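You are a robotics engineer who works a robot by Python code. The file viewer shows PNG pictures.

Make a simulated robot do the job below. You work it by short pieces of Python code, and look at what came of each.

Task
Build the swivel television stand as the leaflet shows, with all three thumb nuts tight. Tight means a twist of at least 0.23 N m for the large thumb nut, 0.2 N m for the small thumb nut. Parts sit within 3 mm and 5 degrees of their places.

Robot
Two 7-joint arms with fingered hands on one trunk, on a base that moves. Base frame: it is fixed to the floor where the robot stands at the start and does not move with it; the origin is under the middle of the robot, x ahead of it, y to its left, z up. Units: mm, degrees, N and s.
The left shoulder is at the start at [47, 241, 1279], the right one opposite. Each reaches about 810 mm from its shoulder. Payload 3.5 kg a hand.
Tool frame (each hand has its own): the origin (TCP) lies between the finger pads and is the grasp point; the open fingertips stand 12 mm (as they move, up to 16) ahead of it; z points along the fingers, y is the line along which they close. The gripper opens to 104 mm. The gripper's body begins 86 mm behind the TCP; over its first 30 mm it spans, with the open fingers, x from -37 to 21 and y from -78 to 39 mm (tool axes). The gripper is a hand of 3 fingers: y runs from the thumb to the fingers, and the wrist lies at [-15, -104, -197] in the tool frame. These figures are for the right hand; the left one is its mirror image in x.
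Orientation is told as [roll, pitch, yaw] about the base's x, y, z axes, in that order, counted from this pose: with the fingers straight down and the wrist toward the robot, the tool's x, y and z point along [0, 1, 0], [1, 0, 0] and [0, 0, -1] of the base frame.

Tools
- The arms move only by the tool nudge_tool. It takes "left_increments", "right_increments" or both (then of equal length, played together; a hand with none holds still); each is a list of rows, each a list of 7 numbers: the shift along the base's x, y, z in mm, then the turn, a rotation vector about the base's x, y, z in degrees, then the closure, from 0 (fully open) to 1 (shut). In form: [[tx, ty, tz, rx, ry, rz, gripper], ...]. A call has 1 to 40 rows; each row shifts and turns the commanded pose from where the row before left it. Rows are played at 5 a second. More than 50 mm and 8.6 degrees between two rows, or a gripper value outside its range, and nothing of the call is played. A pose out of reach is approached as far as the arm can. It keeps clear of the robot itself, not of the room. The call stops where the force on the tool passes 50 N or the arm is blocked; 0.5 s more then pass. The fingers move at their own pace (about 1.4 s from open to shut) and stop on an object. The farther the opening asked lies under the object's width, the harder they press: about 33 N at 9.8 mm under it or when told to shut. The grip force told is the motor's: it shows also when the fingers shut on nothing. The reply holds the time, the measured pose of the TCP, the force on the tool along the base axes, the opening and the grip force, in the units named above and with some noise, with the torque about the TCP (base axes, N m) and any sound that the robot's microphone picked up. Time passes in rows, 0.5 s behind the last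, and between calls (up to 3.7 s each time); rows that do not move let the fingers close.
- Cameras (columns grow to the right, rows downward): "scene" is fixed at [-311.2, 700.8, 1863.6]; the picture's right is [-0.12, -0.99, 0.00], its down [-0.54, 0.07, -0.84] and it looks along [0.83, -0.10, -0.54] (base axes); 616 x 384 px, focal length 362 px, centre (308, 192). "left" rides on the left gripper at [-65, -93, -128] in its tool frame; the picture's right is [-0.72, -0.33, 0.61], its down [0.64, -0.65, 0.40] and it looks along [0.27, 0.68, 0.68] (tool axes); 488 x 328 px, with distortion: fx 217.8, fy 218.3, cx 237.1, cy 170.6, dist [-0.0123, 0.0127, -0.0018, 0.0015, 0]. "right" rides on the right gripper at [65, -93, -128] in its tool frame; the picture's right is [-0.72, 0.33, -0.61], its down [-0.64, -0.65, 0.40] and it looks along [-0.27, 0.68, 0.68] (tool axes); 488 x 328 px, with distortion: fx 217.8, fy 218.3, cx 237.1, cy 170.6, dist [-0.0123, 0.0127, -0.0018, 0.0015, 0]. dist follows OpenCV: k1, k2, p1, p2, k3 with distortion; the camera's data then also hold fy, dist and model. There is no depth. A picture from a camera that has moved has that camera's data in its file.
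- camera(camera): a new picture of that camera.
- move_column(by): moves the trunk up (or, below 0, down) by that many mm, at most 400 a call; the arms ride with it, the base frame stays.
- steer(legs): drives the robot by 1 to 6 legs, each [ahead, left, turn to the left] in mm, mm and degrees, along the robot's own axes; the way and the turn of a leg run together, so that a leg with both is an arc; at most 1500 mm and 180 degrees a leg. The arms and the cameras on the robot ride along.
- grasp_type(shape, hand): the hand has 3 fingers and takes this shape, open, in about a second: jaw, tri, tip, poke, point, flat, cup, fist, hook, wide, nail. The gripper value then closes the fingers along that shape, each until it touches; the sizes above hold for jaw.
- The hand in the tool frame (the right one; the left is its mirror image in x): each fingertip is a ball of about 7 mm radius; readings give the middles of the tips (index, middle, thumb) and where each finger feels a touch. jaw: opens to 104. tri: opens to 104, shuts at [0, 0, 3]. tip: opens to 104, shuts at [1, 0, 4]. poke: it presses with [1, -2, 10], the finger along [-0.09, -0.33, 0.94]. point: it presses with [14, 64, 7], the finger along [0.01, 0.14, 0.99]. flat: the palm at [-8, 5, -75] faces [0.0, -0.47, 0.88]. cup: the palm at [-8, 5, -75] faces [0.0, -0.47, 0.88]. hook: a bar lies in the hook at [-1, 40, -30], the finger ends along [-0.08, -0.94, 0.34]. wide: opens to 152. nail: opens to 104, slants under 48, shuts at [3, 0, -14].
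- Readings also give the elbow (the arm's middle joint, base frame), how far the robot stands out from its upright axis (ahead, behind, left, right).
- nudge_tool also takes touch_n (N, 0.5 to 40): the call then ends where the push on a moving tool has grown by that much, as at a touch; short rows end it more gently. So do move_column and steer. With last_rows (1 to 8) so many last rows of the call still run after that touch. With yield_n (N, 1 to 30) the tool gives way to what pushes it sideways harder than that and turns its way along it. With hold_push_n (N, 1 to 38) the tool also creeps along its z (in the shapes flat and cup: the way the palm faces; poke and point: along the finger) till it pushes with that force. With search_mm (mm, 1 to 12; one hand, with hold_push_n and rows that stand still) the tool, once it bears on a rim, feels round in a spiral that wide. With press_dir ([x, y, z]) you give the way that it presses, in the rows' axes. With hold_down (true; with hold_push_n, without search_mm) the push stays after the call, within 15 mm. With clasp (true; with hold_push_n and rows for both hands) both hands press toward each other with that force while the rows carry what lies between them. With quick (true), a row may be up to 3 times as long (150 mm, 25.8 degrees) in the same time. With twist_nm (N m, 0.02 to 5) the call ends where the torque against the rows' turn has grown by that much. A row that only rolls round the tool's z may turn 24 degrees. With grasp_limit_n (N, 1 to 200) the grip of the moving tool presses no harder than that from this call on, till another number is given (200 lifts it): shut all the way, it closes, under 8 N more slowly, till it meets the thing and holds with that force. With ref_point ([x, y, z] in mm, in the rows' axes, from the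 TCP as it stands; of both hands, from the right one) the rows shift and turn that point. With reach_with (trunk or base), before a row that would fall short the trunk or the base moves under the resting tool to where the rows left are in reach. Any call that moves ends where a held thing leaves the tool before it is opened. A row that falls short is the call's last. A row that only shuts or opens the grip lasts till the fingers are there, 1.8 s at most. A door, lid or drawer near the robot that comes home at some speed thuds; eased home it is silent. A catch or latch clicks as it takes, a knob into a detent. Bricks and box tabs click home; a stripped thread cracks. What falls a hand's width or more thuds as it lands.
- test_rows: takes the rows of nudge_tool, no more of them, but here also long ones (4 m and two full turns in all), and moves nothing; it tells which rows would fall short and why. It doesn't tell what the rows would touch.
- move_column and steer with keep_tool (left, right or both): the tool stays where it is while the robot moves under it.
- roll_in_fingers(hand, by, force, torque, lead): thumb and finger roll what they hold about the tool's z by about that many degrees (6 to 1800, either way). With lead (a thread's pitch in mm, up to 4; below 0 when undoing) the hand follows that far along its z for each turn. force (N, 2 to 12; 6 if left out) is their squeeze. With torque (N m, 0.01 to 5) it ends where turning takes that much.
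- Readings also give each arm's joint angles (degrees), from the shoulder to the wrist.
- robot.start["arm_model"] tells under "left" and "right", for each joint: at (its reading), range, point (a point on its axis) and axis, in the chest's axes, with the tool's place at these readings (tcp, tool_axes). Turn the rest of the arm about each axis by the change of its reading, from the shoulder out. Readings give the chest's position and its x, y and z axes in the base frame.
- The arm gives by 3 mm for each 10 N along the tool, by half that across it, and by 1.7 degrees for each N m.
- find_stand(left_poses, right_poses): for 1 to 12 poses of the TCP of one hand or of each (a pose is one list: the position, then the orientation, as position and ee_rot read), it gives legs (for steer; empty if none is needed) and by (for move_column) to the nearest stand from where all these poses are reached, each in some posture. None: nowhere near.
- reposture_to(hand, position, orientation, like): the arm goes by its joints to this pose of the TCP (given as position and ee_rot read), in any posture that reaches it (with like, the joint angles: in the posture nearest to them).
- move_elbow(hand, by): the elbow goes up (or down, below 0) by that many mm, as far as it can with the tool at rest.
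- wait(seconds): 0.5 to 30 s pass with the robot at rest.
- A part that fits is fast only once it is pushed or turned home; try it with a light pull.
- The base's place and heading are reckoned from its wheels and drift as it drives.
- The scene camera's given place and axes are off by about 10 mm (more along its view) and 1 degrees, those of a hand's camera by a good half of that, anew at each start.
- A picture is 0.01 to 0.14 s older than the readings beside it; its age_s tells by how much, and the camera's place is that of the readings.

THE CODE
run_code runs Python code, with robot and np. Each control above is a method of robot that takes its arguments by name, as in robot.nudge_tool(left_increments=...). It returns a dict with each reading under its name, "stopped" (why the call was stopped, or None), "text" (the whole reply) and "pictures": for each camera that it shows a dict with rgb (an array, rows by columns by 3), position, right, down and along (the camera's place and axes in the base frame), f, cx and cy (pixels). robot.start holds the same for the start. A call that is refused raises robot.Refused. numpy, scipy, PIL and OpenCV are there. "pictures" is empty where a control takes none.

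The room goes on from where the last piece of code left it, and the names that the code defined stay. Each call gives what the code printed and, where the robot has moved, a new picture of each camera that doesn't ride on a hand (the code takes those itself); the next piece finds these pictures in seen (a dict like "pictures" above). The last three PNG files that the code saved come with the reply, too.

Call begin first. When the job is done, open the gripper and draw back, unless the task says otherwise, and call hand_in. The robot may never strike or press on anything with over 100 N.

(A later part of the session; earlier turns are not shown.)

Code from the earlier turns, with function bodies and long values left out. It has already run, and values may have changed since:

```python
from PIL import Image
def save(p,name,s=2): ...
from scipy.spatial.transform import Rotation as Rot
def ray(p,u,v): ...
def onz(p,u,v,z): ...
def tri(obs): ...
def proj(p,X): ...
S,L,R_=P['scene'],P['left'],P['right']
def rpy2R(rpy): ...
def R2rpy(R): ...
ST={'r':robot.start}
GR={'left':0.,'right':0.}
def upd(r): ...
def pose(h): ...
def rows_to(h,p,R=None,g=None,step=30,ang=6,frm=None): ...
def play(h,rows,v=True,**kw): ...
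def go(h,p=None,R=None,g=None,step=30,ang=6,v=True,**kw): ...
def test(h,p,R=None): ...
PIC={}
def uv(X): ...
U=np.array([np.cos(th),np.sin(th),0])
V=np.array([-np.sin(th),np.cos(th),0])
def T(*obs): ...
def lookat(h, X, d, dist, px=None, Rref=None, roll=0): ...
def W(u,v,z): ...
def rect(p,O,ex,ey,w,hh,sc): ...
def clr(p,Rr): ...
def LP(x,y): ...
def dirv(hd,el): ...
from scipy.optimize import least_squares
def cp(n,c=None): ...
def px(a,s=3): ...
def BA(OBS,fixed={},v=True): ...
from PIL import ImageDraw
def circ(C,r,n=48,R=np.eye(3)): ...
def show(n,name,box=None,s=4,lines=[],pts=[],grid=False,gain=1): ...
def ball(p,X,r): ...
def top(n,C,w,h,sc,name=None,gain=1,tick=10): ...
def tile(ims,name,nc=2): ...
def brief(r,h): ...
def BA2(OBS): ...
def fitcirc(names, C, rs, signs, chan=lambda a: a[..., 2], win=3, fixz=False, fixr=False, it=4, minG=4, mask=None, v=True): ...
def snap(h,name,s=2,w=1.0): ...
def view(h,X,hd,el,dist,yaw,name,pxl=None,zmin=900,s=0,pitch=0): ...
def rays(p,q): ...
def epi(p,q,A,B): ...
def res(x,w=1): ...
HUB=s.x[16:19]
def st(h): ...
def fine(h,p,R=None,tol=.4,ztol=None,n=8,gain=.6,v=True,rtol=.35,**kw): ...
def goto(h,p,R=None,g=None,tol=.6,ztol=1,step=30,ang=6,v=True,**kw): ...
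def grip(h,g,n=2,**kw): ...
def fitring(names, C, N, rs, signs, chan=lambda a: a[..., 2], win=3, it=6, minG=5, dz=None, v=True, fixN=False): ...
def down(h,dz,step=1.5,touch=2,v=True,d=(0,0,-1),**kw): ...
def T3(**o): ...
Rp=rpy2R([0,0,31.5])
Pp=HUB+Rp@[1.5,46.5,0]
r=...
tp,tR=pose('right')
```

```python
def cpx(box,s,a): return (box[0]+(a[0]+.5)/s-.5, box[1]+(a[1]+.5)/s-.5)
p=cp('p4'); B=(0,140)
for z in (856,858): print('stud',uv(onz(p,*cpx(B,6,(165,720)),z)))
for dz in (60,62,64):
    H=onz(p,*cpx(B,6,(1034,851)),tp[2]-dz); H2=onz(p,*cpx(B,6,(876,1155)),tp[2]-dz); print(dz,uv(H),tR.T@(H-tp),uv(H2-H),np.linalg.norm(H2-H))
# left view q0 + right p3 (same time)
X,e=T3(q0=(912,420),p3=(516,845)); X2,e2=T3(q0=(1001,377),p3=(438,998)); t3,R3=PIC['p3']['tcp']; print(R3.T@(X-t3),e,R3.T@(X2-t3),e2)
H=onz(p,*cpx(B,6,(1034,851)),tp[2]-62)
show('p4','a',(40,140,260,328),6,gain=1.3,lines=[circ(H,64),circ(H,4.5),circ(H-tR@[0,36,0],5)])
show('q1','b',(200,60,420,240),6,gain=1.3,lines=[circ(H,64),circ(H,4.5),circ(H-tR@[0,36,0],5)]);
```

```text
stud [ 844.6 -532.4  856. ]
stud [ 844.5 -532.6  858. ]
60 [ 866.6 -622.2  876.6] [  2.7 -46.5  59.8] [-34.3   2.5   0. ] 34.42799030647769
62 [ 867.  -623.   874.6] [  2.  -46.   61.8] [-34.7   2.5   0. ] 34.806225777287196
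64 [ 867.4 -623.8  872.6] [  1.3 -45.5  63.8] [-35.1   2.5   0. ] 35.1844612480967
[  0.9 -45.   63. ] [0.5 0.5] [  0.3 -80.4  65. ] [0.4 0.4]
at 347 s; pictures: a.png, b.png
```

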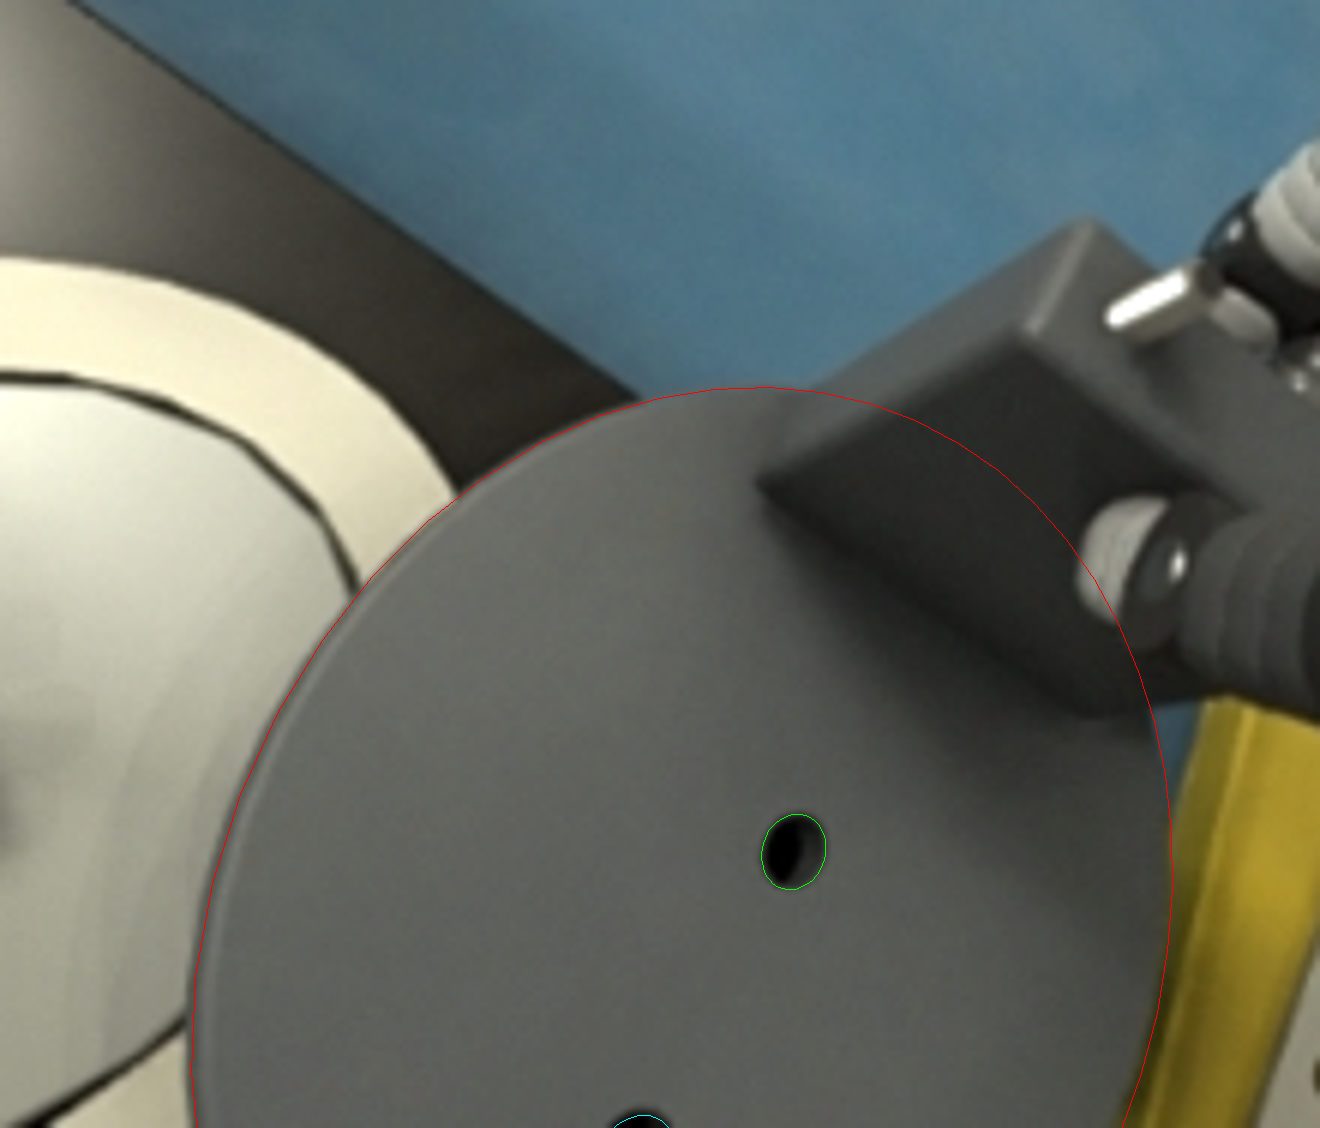

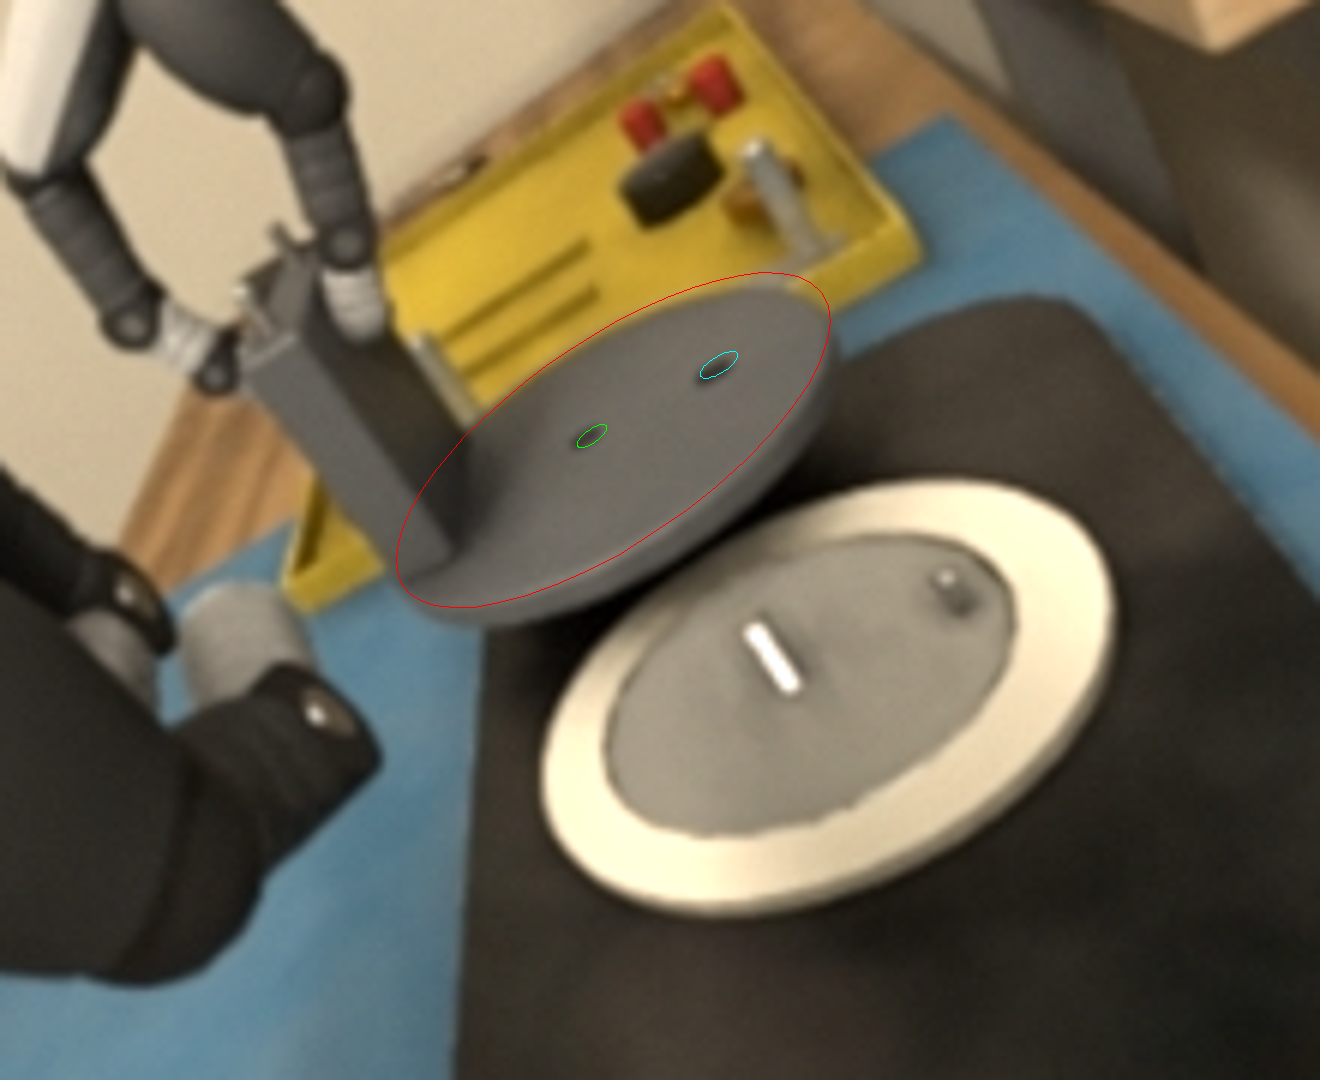

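```python
def tiltR(R,deg):  # positive lowers the finger (+y) side
    return Rot.from_rotvec(R@[1,0,0]*np.radians(deg)).as_matrix()@R
Rn=tiltR(rpy2R([0,0,31.8]),1.3); print((Rn@[0,100,0])[2])
STUD=W(844.6,-532.6,857); hT=np.array([1.4,-45.4,63+8])
Pn=STUD-Rn@hT; print(uv(Pn))
goto('right',Pn+[0,0,9],Rn,step=8,tol=1,ztol=1.5,v=False)
fine('right',Pn+[0,0,3],Rn,tol=.4,ztol=1.2,n=12)
snap('right','p5',0); snap('left','q1',0,0)
r=down('right',10,step=1,touch=3)
snap('right','p6',0); snap('left','q2',0,0); brief(ST['r'],'right')
tile([show('p5',None,(140,250,210,320),10,gain=1.5),show('p6',None,(140,250,210,320),10,gain=1.5),show('q1',None,(240,100,400,230),4,gain=1.3),show('q2',None,(240,100,400,230),4,gain=1.3)],'a')
```

```text
-2.268733357278135
[ 891.4 -536.6  927. ]
right t 362.4 uvz [ 891.  -537.   930.1] rot [0.2, 1.2, 31.9] F [0.3, -0.5, -2.8] T [-0.01, -0.03, 0.0] w 16.3 gf 25.3 stop None
   > right_touch: [[5.0, 11.3, 3.4], [-10.3, 9.8, 3.0], [0.9, -9.6, 2.3]]
   > right joints allow a turn about the tool's z of: [90.0, -230.0]
   fine 12 err [-0.4 -0.4  0.1]
right t 365.6 uvz [ 891.5 -537.1  920.3] rot [0.3, 1.2, 31.9] F [0.3, 0.4, -2.2] T [0.05, 0.0, 0.02] w 15.7 gf 25.3 stop None
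   > right_touch: [[4.4, 10.1, 3.5], [-11.2, 10.9, 4.4], [-1.4, -8.9, 2.0]]
   > right joints allow a turn about the tool's z of: [90.0, -60.0]
right t 366.6 uvz [ 891.5 -536.9  920.3] rot [0.3, 1.2, 31.9] F [-0.7, 0.1, -2.6] T [0.01, -0.02, -0.02] w 15.7 gf 24.9 stop None
   > left_mean force: [0.02, 0.28, 0.05]
   > right_mean force: [-0.48, 0.33, -2.83]
   > right_touch: [[3.3, 9.1, 4.3], [-10.9, 11.3, 3.6], [-0.7, -9.0, 2.2]]
at 367 s; pictures: scene, a.png
```

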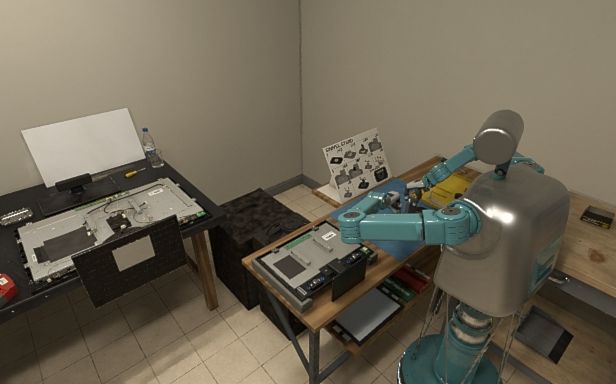

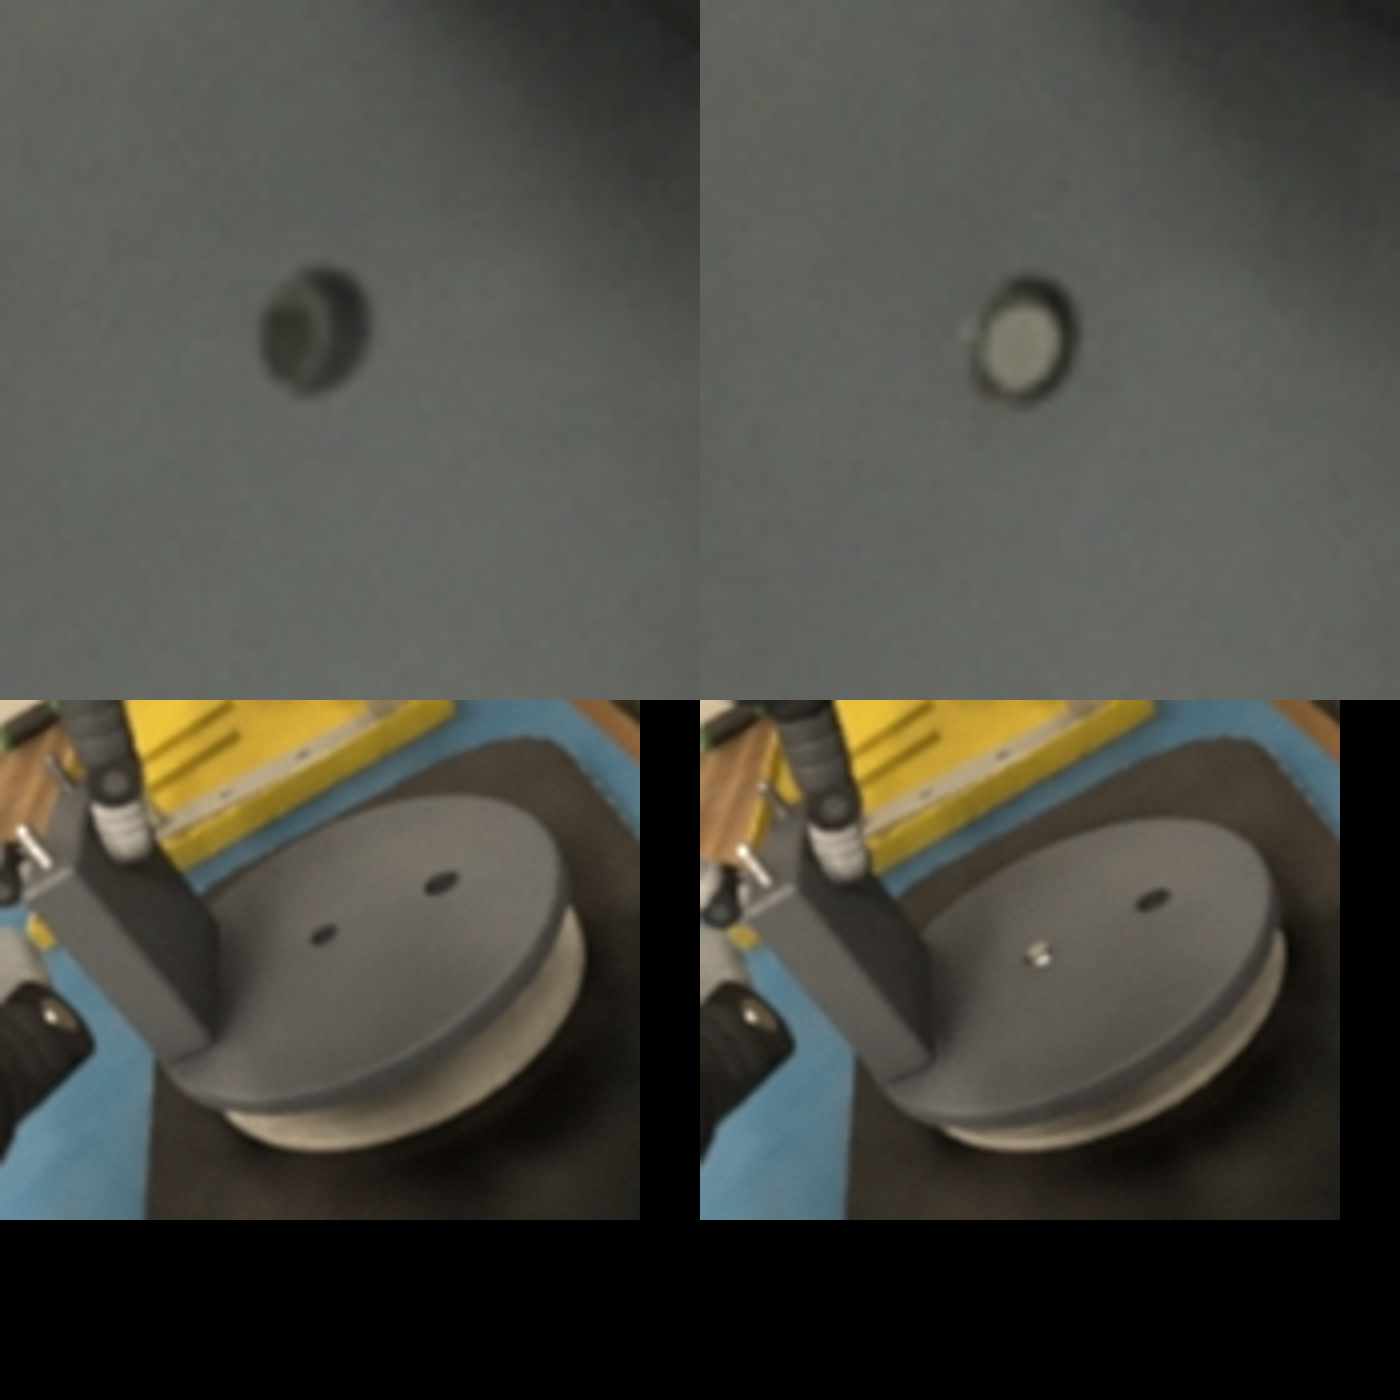

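```python
r=down('right',14,step=1,touch=5)
snap('right','p6',0); snap('left','q2',0,0); brief(ST['r'],'right')
tile([show('p6',None,(110,200,250,328),5,gain=1.5),show('q2',None,(240,100,400,230),5,gain=1.3)],'a')
```

```text
right t 369.5 uvz [ 891.2 -536.4  912.4] rot [0.2, 1.2, 31.8] F [0.0, -1.0, -1.9] T [0.03, -0.05, 0.01] w 15.7 gf 24.9 stop stopped in row 12 (right hand): the force on the tool changed by as much as was asked; the commanded pose now lies on the row's line, as far along as the tool got
   > right_touch: [[4.0, 10.3, 4.3], [-10.9, 11.0, 3.6], [-0.2, -9.3, 1.7]]
   > right joints allow a turn about the tool's z of: [90.0, -60.0]
   > stopped in row 12 (right hand): the force on the tool changed by as much as was asked; the commanded pose now lies on the row's line, as far along as the tool got
right t 370.5 uvz [ 890.5 -536.4  912.5] rot [0.2, 1.0, 32.0] F [-0.3, 0.6, 0.2] T [0.04, -0.06, -0.01] w 15.7 gf 25.4 stop None
   > left_mean force: [-0.12, -0.14, 0.15]
   > right_mean force: [-0.2, -0.03, -0.7]
   > right_touch: [[3.6, 10.2, 4.7], [-10.8, 10.3, 4.4], [0.2, -10.2, 2.0]]
at 370 s; pictures: scene, a.png
```

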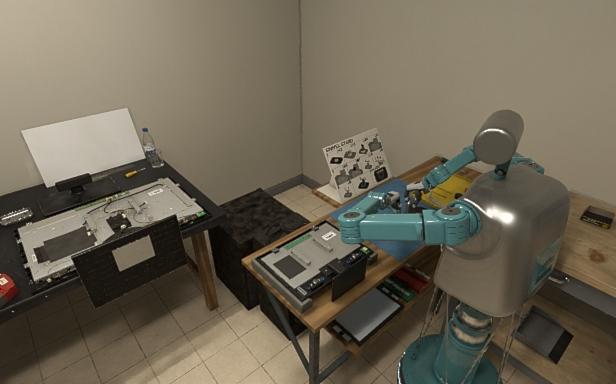

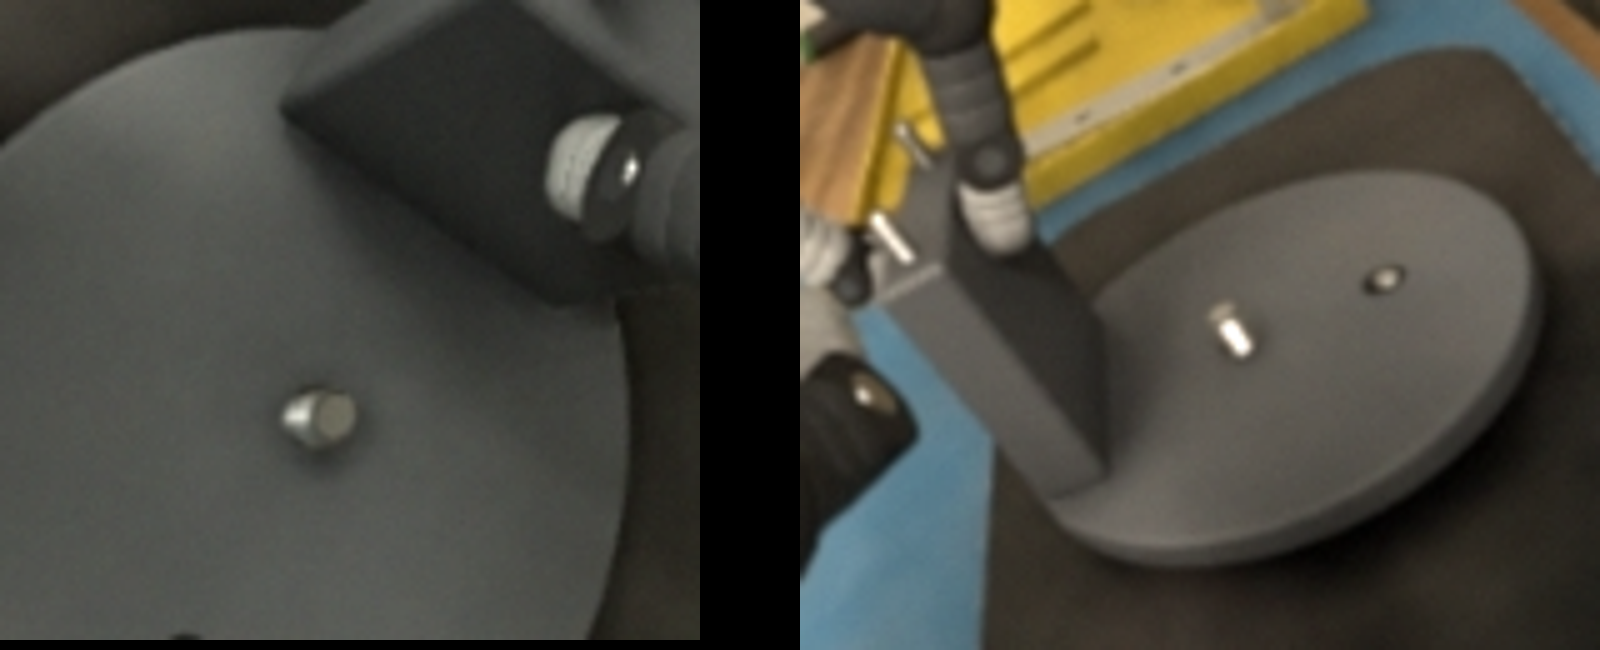

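```python
play('right',[[0,0,-.7,0,0,0,1]],v=False)
r=play('right',[[0,0,0,0,0,0,g] for g in (.87,.84,.8,.76,.7,.65,.6,.6)])
go('right',pose('right')[0]+[0,0,55],step=8,v=False)
go('left',W(860,-330,980),v=False)
DC=W(844.6,-532.6,849)
view('right',DC,30,85,230,35,'k0',zmin=950,s=3)
view('right',DC,80,55,250,70,'k1',zmin=950)
snap('left','k2',0,0)
tile([top('k0',DC,200,200,4,gain=1.5),top('k1',DC,200,200,4,gain=1.5)],'a')
```

```text
right t 373.5 uvz [ 890.8 -536.3  911.3] rot [0.2, 1.1, 31.9] F [-0.8, -0.4, 0.0] T [0.0, 0.03, -0.02] w 40.0 gf 0.1 stop None
   > left_mean force: [0.08, -0.01, 0.12]
   > right_mean force: [0.1, 0.0, 0.14]
   > right joints allow a turn about the tool's z of: [100.0, -60.0]
at 382 s; pictures: scene, k0.png, a.png
```

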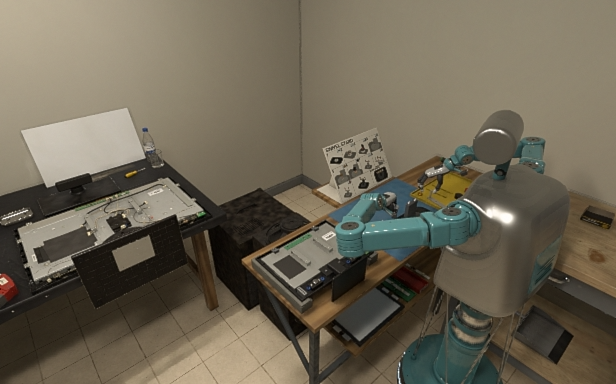

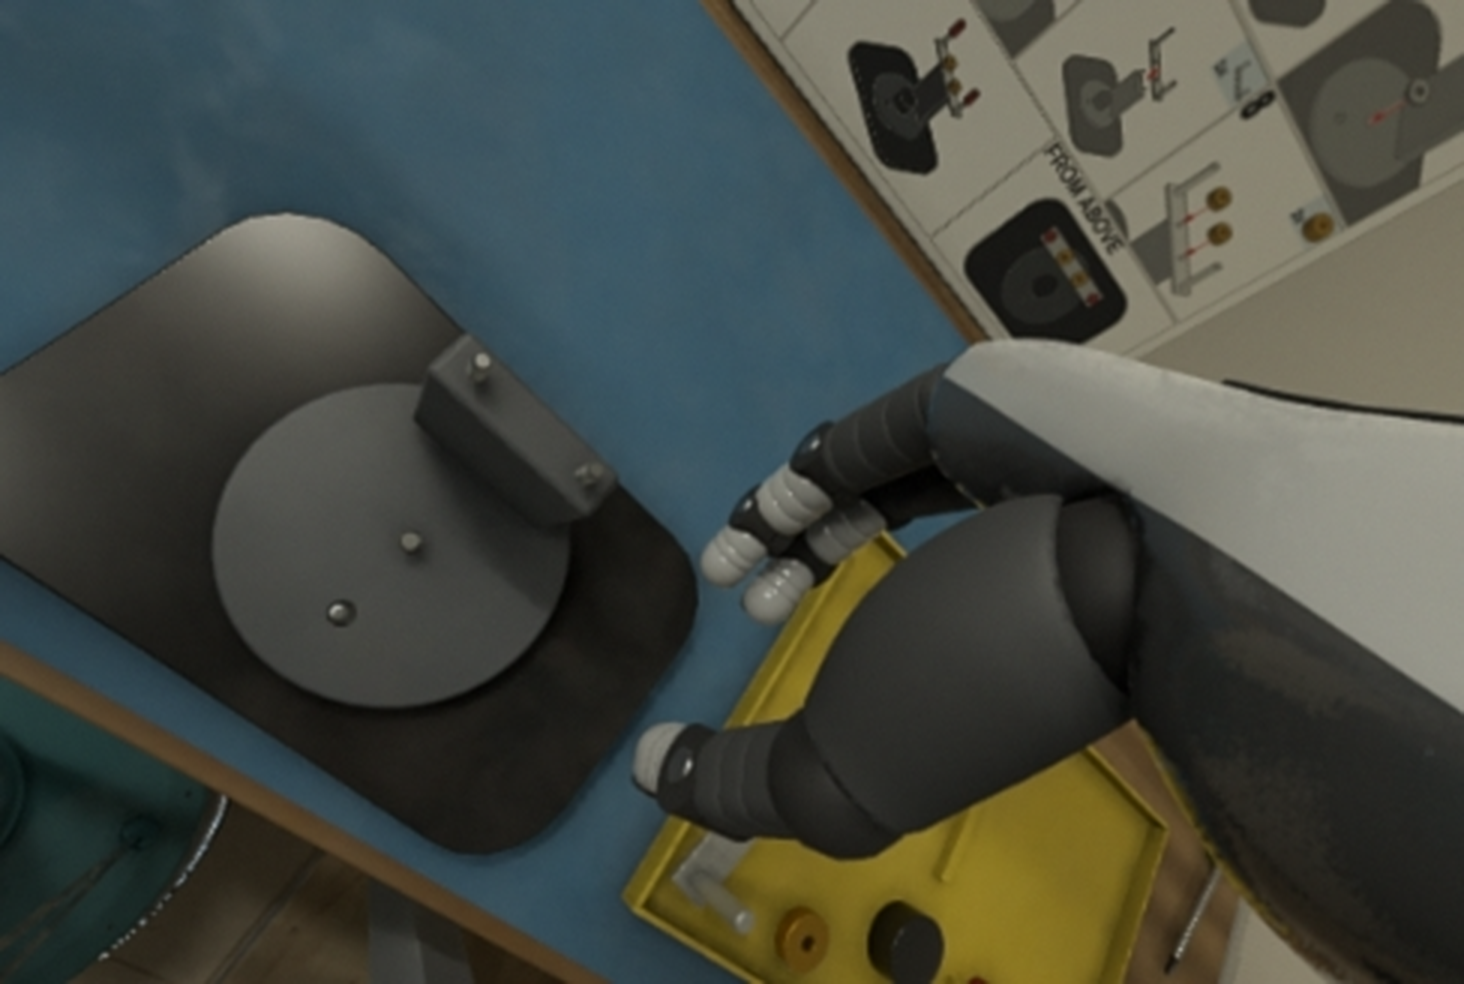

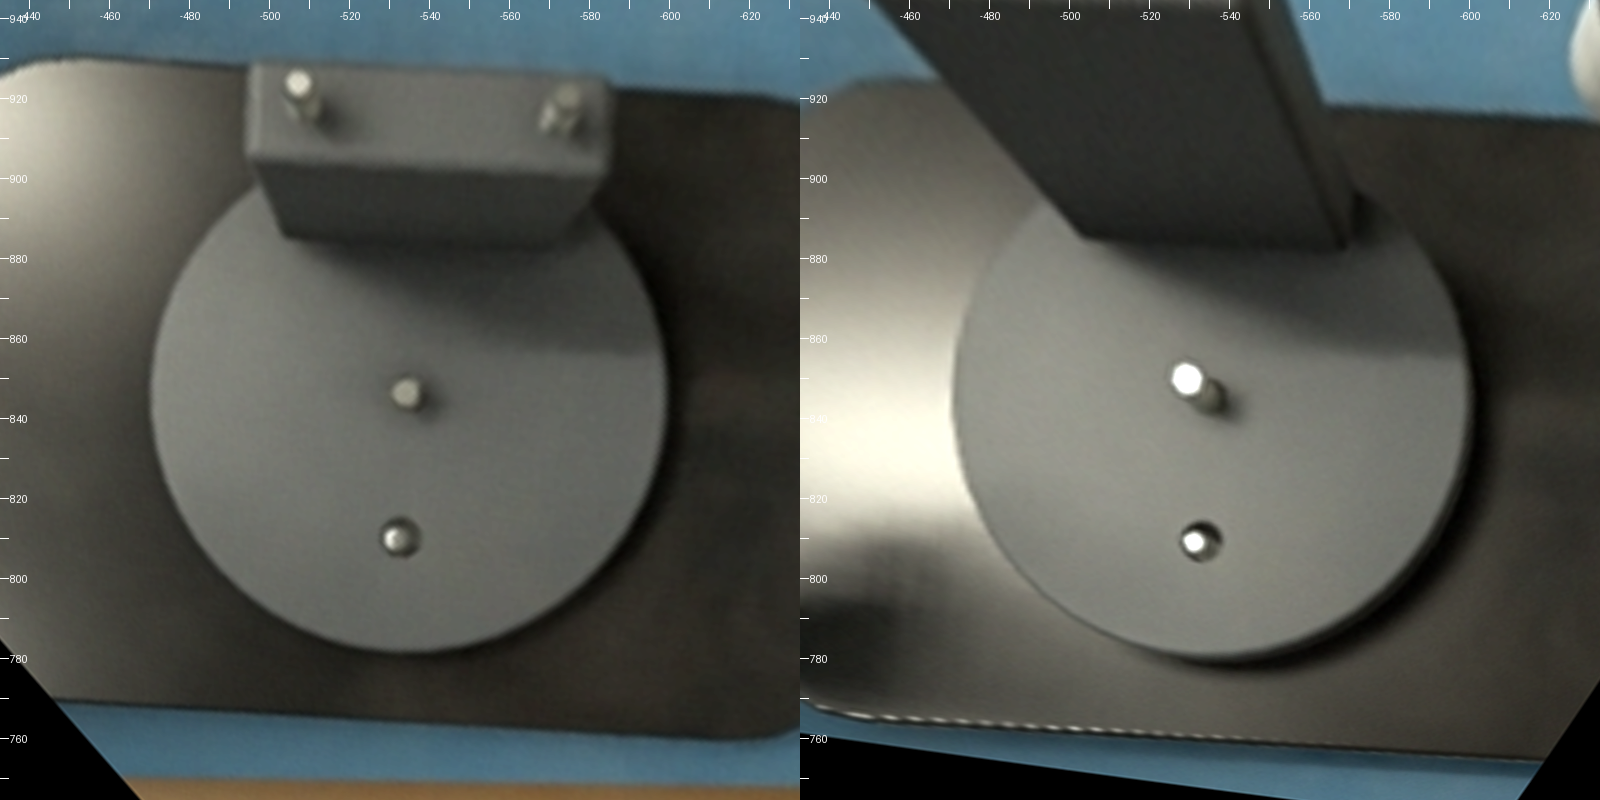

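```python
AM=robot.start['arm_model']
def FK(h,q,chest=None):
    m=AM[h]; R=np.eye(3); t=np.zeros(3); pts=[]
    for i in range(7):
        a=np.array(m['axis'][i]);a/=np.linalg.norm(a); c=np.array(m['point'][i]); pts.append(R@c+t)
        Ri=Rot.from_rotvec(a*np.radians(q[i]-m['at'][i])).as_matrix(); t=t+R@(c-Ri@c); R=R@Ri
    if chest is None: chest=(np.array(ST['r']['chest position']),np.array(ST['r']['chest axes']).T)
    cp_,cR=chest
    return cp_+cR@(R@np.array(m['tcp'])+t), cR@R@np.array(m['tool_axes']).T, [cp_+cR@x for x in pts]
q=ST['r']['right_joint angles']; p,Rr,pts=FK('right',q); print(p,R2rpy(Rr),pts[3],ST['r']['right_position'],ST['r']['right_ee_rot'],ST['r']['right_elbow'])
def IK(h,p,R,q0=None,chest=None,nr=6):
    rg=np.array(AM[h]['range']); mid=rg.mean(1); half=(rg[:,1]-rg[:,0])/2; out=[]; rs=np.random.RandomState(0)
    for k in range(nr):
        s0=np.array(q0 if (q0 is not None and k==0) else mid+half*rs.uniform(-.7,.7,7)); s0=np.clip(s0,rg[:,0]+.1,rg[:,1]-.1)
        def f(q):
            a,B,_=FK(h,q,chest); return np.r_[a-p,Rot.from_matrix(B@R.T).as_rotvec()*200,((q-mid)/half)**3*.8]
        s=least_squares(f,s0,bounds=(rg[:,0],rg[:,1]),max_nfev=60)
        if np.linalg.norm(s.fun[:6])<1.5: out.append((np.minimum(s.x-rg[:,0],rg[:,1]-s.x).min(),s.x,FK(h,s.x,chest)[2][3]))
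    return sorted(out,key=lambda o:-o[0])
import time; t0=time.time()
for yaw in (121.5,105,-45,-58.5,-75):
    o=IK('right',W(845,-533,855),rpy2R([0,0,yaw]),q); print(yaw,[(round(m),x.round(),uv(e).round()) for m,x,e in o[:2]])
    test('right',W(845,-533,855),rpy2R([0,0,yaw]))
print(time.time()-t0)
```

```text
[1060.4  -10.5  969.5] [ 3.3 -5.8 71.3] [ 998.2 -409.5 1190.1] [1061.2, -8.7, 969.4] [3.2, -5.7, 71.2] [999.7, -406.5, 1188.7]
121.5 [(37, array([ 61.,  49., -71., 107.,  89., -58., -42.]), array([ 660., -839., 1076.])), (37, array([ 56.,  48., -64., 107.,  86., -62., -43.]), array([ 654., -834., 1060.]))]
every row is in reach
right fingertips at the last pose, as now bent (base frame): [[979.0, 67.0, 851.0], [993.0, 76.0, 851.0], [1013.0, 22.0, 852.0]]
105 [(30, array([ 56.,  52., -68., 114.,  74., -54., -19.]), array([ 642., -848., 1070.])), (20, array([  33.,   39.,  -36.,  114., -115.,   74.,  152.]), array([ 608., -802.,  987.]))]
every row is in reach
right fingertips at the last pose, as now bent (base frame): [[985.0, 72.0, 851.0], [1001.0, 76.0, 851.0], [1005.0, 19.0, 852.0]]
-45 [(22, array([ 102.,   10., -124.,  105.,  -99.,   93.,   -7.]), array([ 791., -664., 1208.])), (1, array([  95.,   14., -116.,  105.,   75., -101.,  171.]), array([ 787., -683., 1175.]))]
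every row is in reach
right fingertips at the last pose, as now bent (base frame): [[1022.0, 31.0, 851.0], [1010.0, 19.0, 851.0], [979.0, 66.0, 852.0]]
-58.5 [(21, array([ 101.,    9., -123.,   99.,  -91.,   94.,   -0.]), array([ 792., -659., 1204.]))]
right hand would fall short: row 17 (row 17: joint 6, 7 at its end (1 is at the shoulder); short by 4.0 mm and 4.0 degrees; another posture of the arm reaches the last pose; with reach_with the robot looks for a place from which the rows are in reach)
right fingertips at the last pose, as now bent (base frame): [[1018.0, 25.0, 851.0], [1004.0, 16.0, 851.0], [984.0, 69.0, 852.0]]
-75 [(18, array([  98.,   10., -119.,   92.,  -85.,   97.,    8.]), array([ 792., -662., 1189.]))]
right hand would fall short: row 17, 18, 19 (row 17: joint 6, 7 at its end (1 is at the shoulder); short by 6.0 mm and 6.0 degrees; another posture of the arm reaches the last pose; with reach_with the robot looks for a place from which the rows are in reach)
right fingertips at the last pose, as now bent (base frame): [[1012.0, 21.0, 851.0], [995.0, 17.0, 851.0], [991.0, 74.0, 852.0]]
9.254162311553955
at 382 s; pictures: scene
```

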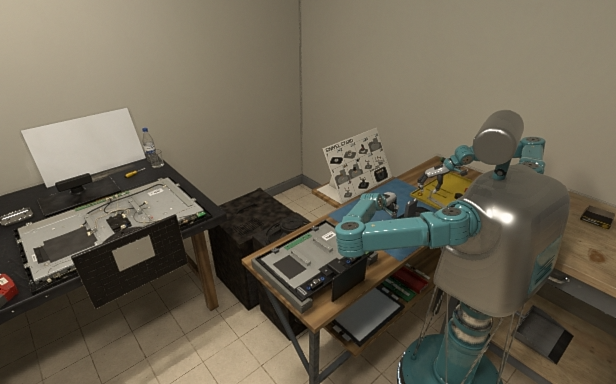

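```python
goto('right',W(860,-600,990),rpy2R([0,0,35]),tol=3,ztol=3,v=False)
tp,tR=pose('right')
view('left',tp+[0,0,30],-55,10,240,-45,'h0',zmin=880,pxl=(330,150),pitch=-20)
def side(n,x=0,sc=5):
    p=cp(n); tp,tR=pose('right')
    a=rect(p,tp+tR@[x,70,-90],-tR[:,1],tR[:,2],140,110,sc); im=Image.fromarray(a); d=ImageDraw.Draw(im)
    for y in range(-60,61,10): d.line([((70-y)*sc,0),((70-y)*sc,110*sc)],fill=(0,160,255) if y else 'red',width=1); d.text(((70-y)*sc+2,2),str(y),fill='black')
    for z in range(-80,20,10): d.line([(0,(z+90)*sc),(140*sc,(z+90)*sc)],fill=(0,160,255) if z else 'red',width=1); d.text((2,(z+90)*sc+2),str(z),fill='black')
    return im
ims=[]
for sh,g in [('nail',.67),('nail',.78),('tip',.62),('tip',.72)]:
    if ST['r']['right_shape']!=sh: upd(robot.grasp_type(shape=sh,hand='right'))
    grip('right',g,4,v=False); snap('left','hh',0); ims.append(side('hh')); print(ST['r']['right_grip_width'],ST['r']['right_fingertips'])
tile(ims,'a',2)
print(uv(onz(S,1635/3,555/3,960)),uv(onz(S,1575/3,535/3,960)),uv(onz(S,1565/3,650/3,915)))
print(T3(n0=(1098,806),g0=(1197,855)),uv(T3(n0=(1098,806),g0=(1197,855))[0]))
```

```text
tips [[2.5, 24.5, -14.1], [-8.8, -4.3, -47.2], [1.6, -25.0, -15.6]]
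34.6 [[2.5, 24.5, -14.1], [-8.8, -4.3, -47.2], [1.6, -25.0, -15.6]]
   tips [[2.4, 18.7, -12.8], [-8.8, -4.3, -47.2], [2.1, -19.2, -15.1]]
22.8 [[2.4, 18.7, -12.8], [-8.8, -4.3, -47.2], [2.1, -19.2, -15.1]]
   tips [[0.8, 27.5, 4.4], [-8.8, -4.3, -47.2], [-0.1, -27.9, 3.0]]
40.7 [[0.8, 27.5, 4.4], [-8.8, -4.3, -47.2], [-0.1, -27.9, 3.0]]
   tips [[-0.1, 22.1, 4.1], [-8.8, -4.3, -47.2], [0.1, -22.3, 2.9]]
27.6 [[-0.1, 22.1, 4.1], [-8.8, -4.3, -47.2], [0.1, -22.3, 2.9]]
[  478.7 -1066.6   960. ] [  567.6 -1061.1   960. ] [ 465.2 -796.3  915. ]
(array([1149.5, -598.9,  964. ]), array([1.7, 1.7])) [  598.1 -1149.9   964. ]
at 401 s; pictures: scene, a.png
```

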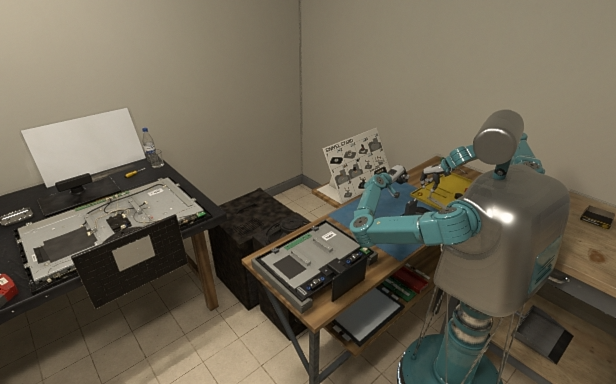

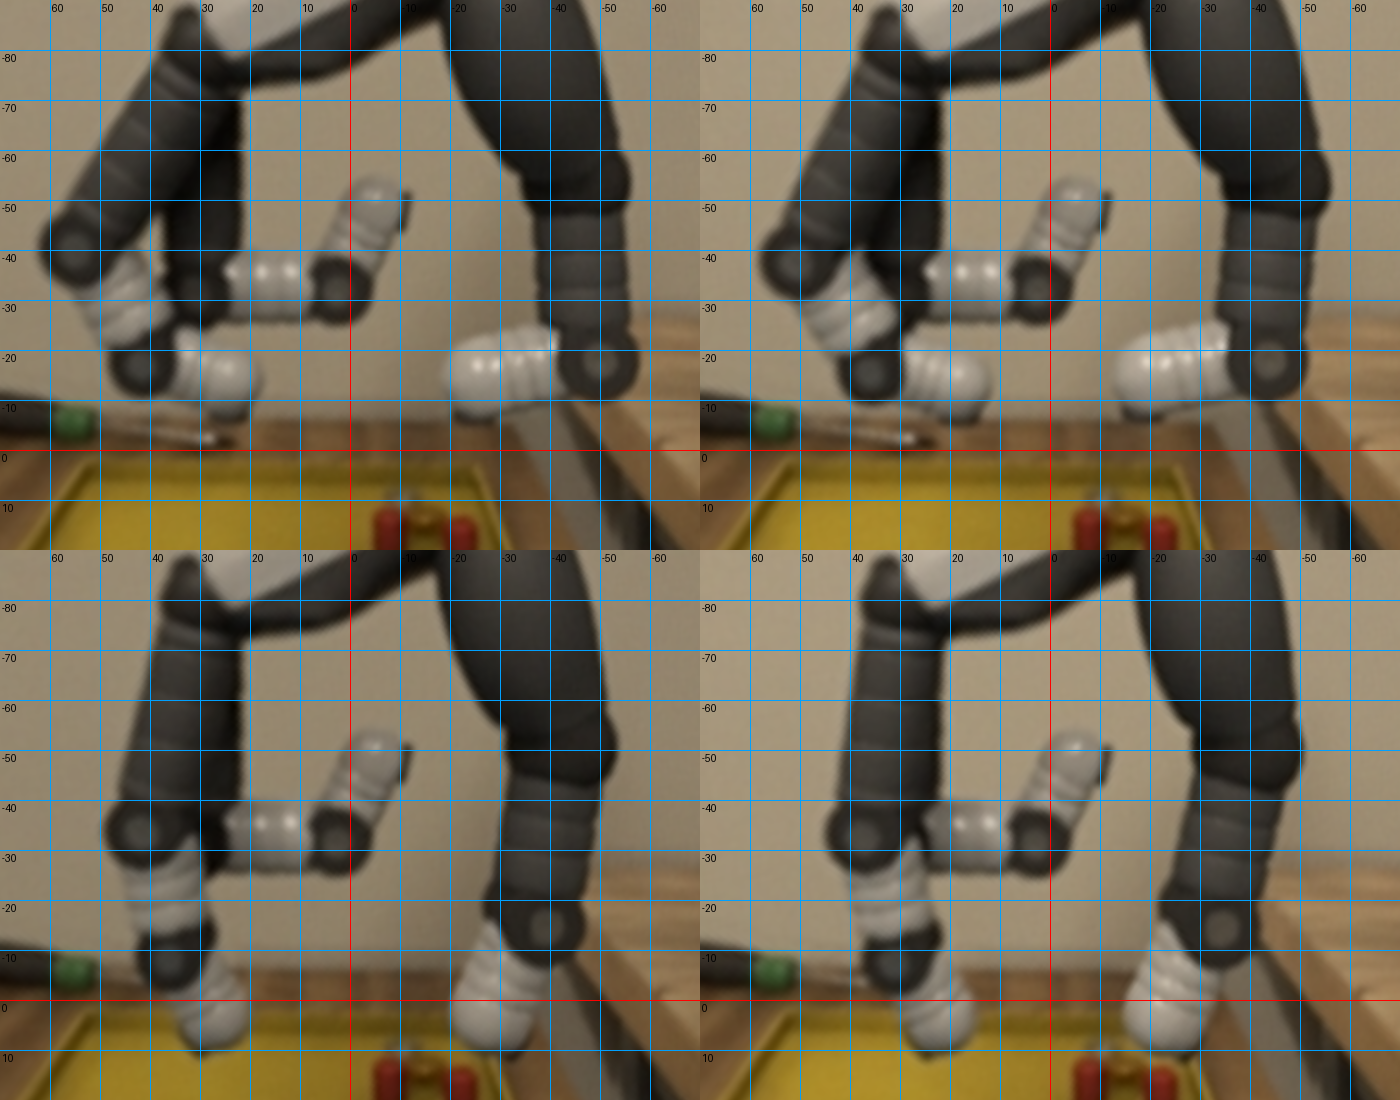

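```python
go('left',W(860,-330,980),rpy2R([-6,-20,-35]),v=False)
upd(robot.grasp_type(shape='poke',hand='right')); GR['right']=0; print(ST['r']['right_fingertips'])
WS=W(820.2,-1068.1,826.5); Rw=rpy2R([0,0,0])
goto('right',W(850,-900,990),Rw,tol=5,ztol=5,v=False)
goto('right',WS+[0,0,90],Rw,tol=2,ztol=2); print(uv(np.array(ST['r']['right_elbow'])))
snap('right','w0',3)
goto('right',WS+[0,0,35]-Rw@[1,-2,0],Rw,tol=1,ztol=2,step=10)
snap('right','w1',3); print(ST['r']['right_fingertips'])
```

```text
[[2.8, 6.5, 5.5], [-8.9, -2.6, -45.2], [9.6, 2.1, -38.9]]
right t 410.5 uvz [  820.5 -1069.3   917.1] rot [0.1, 0.0, -0.3] F [-0.2, 0.2, -0.1] T [0.04, 0.0, 0.01] w 0.2 gf 0.1 stop None
   > right joints allow a turn about the tool's z of: [120.0, -10.0]
   fine 2 err [ 0.3 -1.2  0.6]
[ 479.3 -922.2 1194.5]
right t 414.6 uvz [  820.5 -1069.6   860.9] rot [-0.2, 0.2, 0.0] F [0.6, -0.4, -0.1] T [0.0, 0.0, -0.01] w 0.2 gf 0.0 stop None
   > right joints allow a turn about the tool's z of: [110.0, 0.0]
   fine 3 err [-0.8  0.4 -0.6]
[[1.9, -0.3, 3.4], [-9.1, -3.6, -47.0], [6.0, -3.7, -41.5]]
at 416 s; pictures: scene, w0.png, w1.png
```

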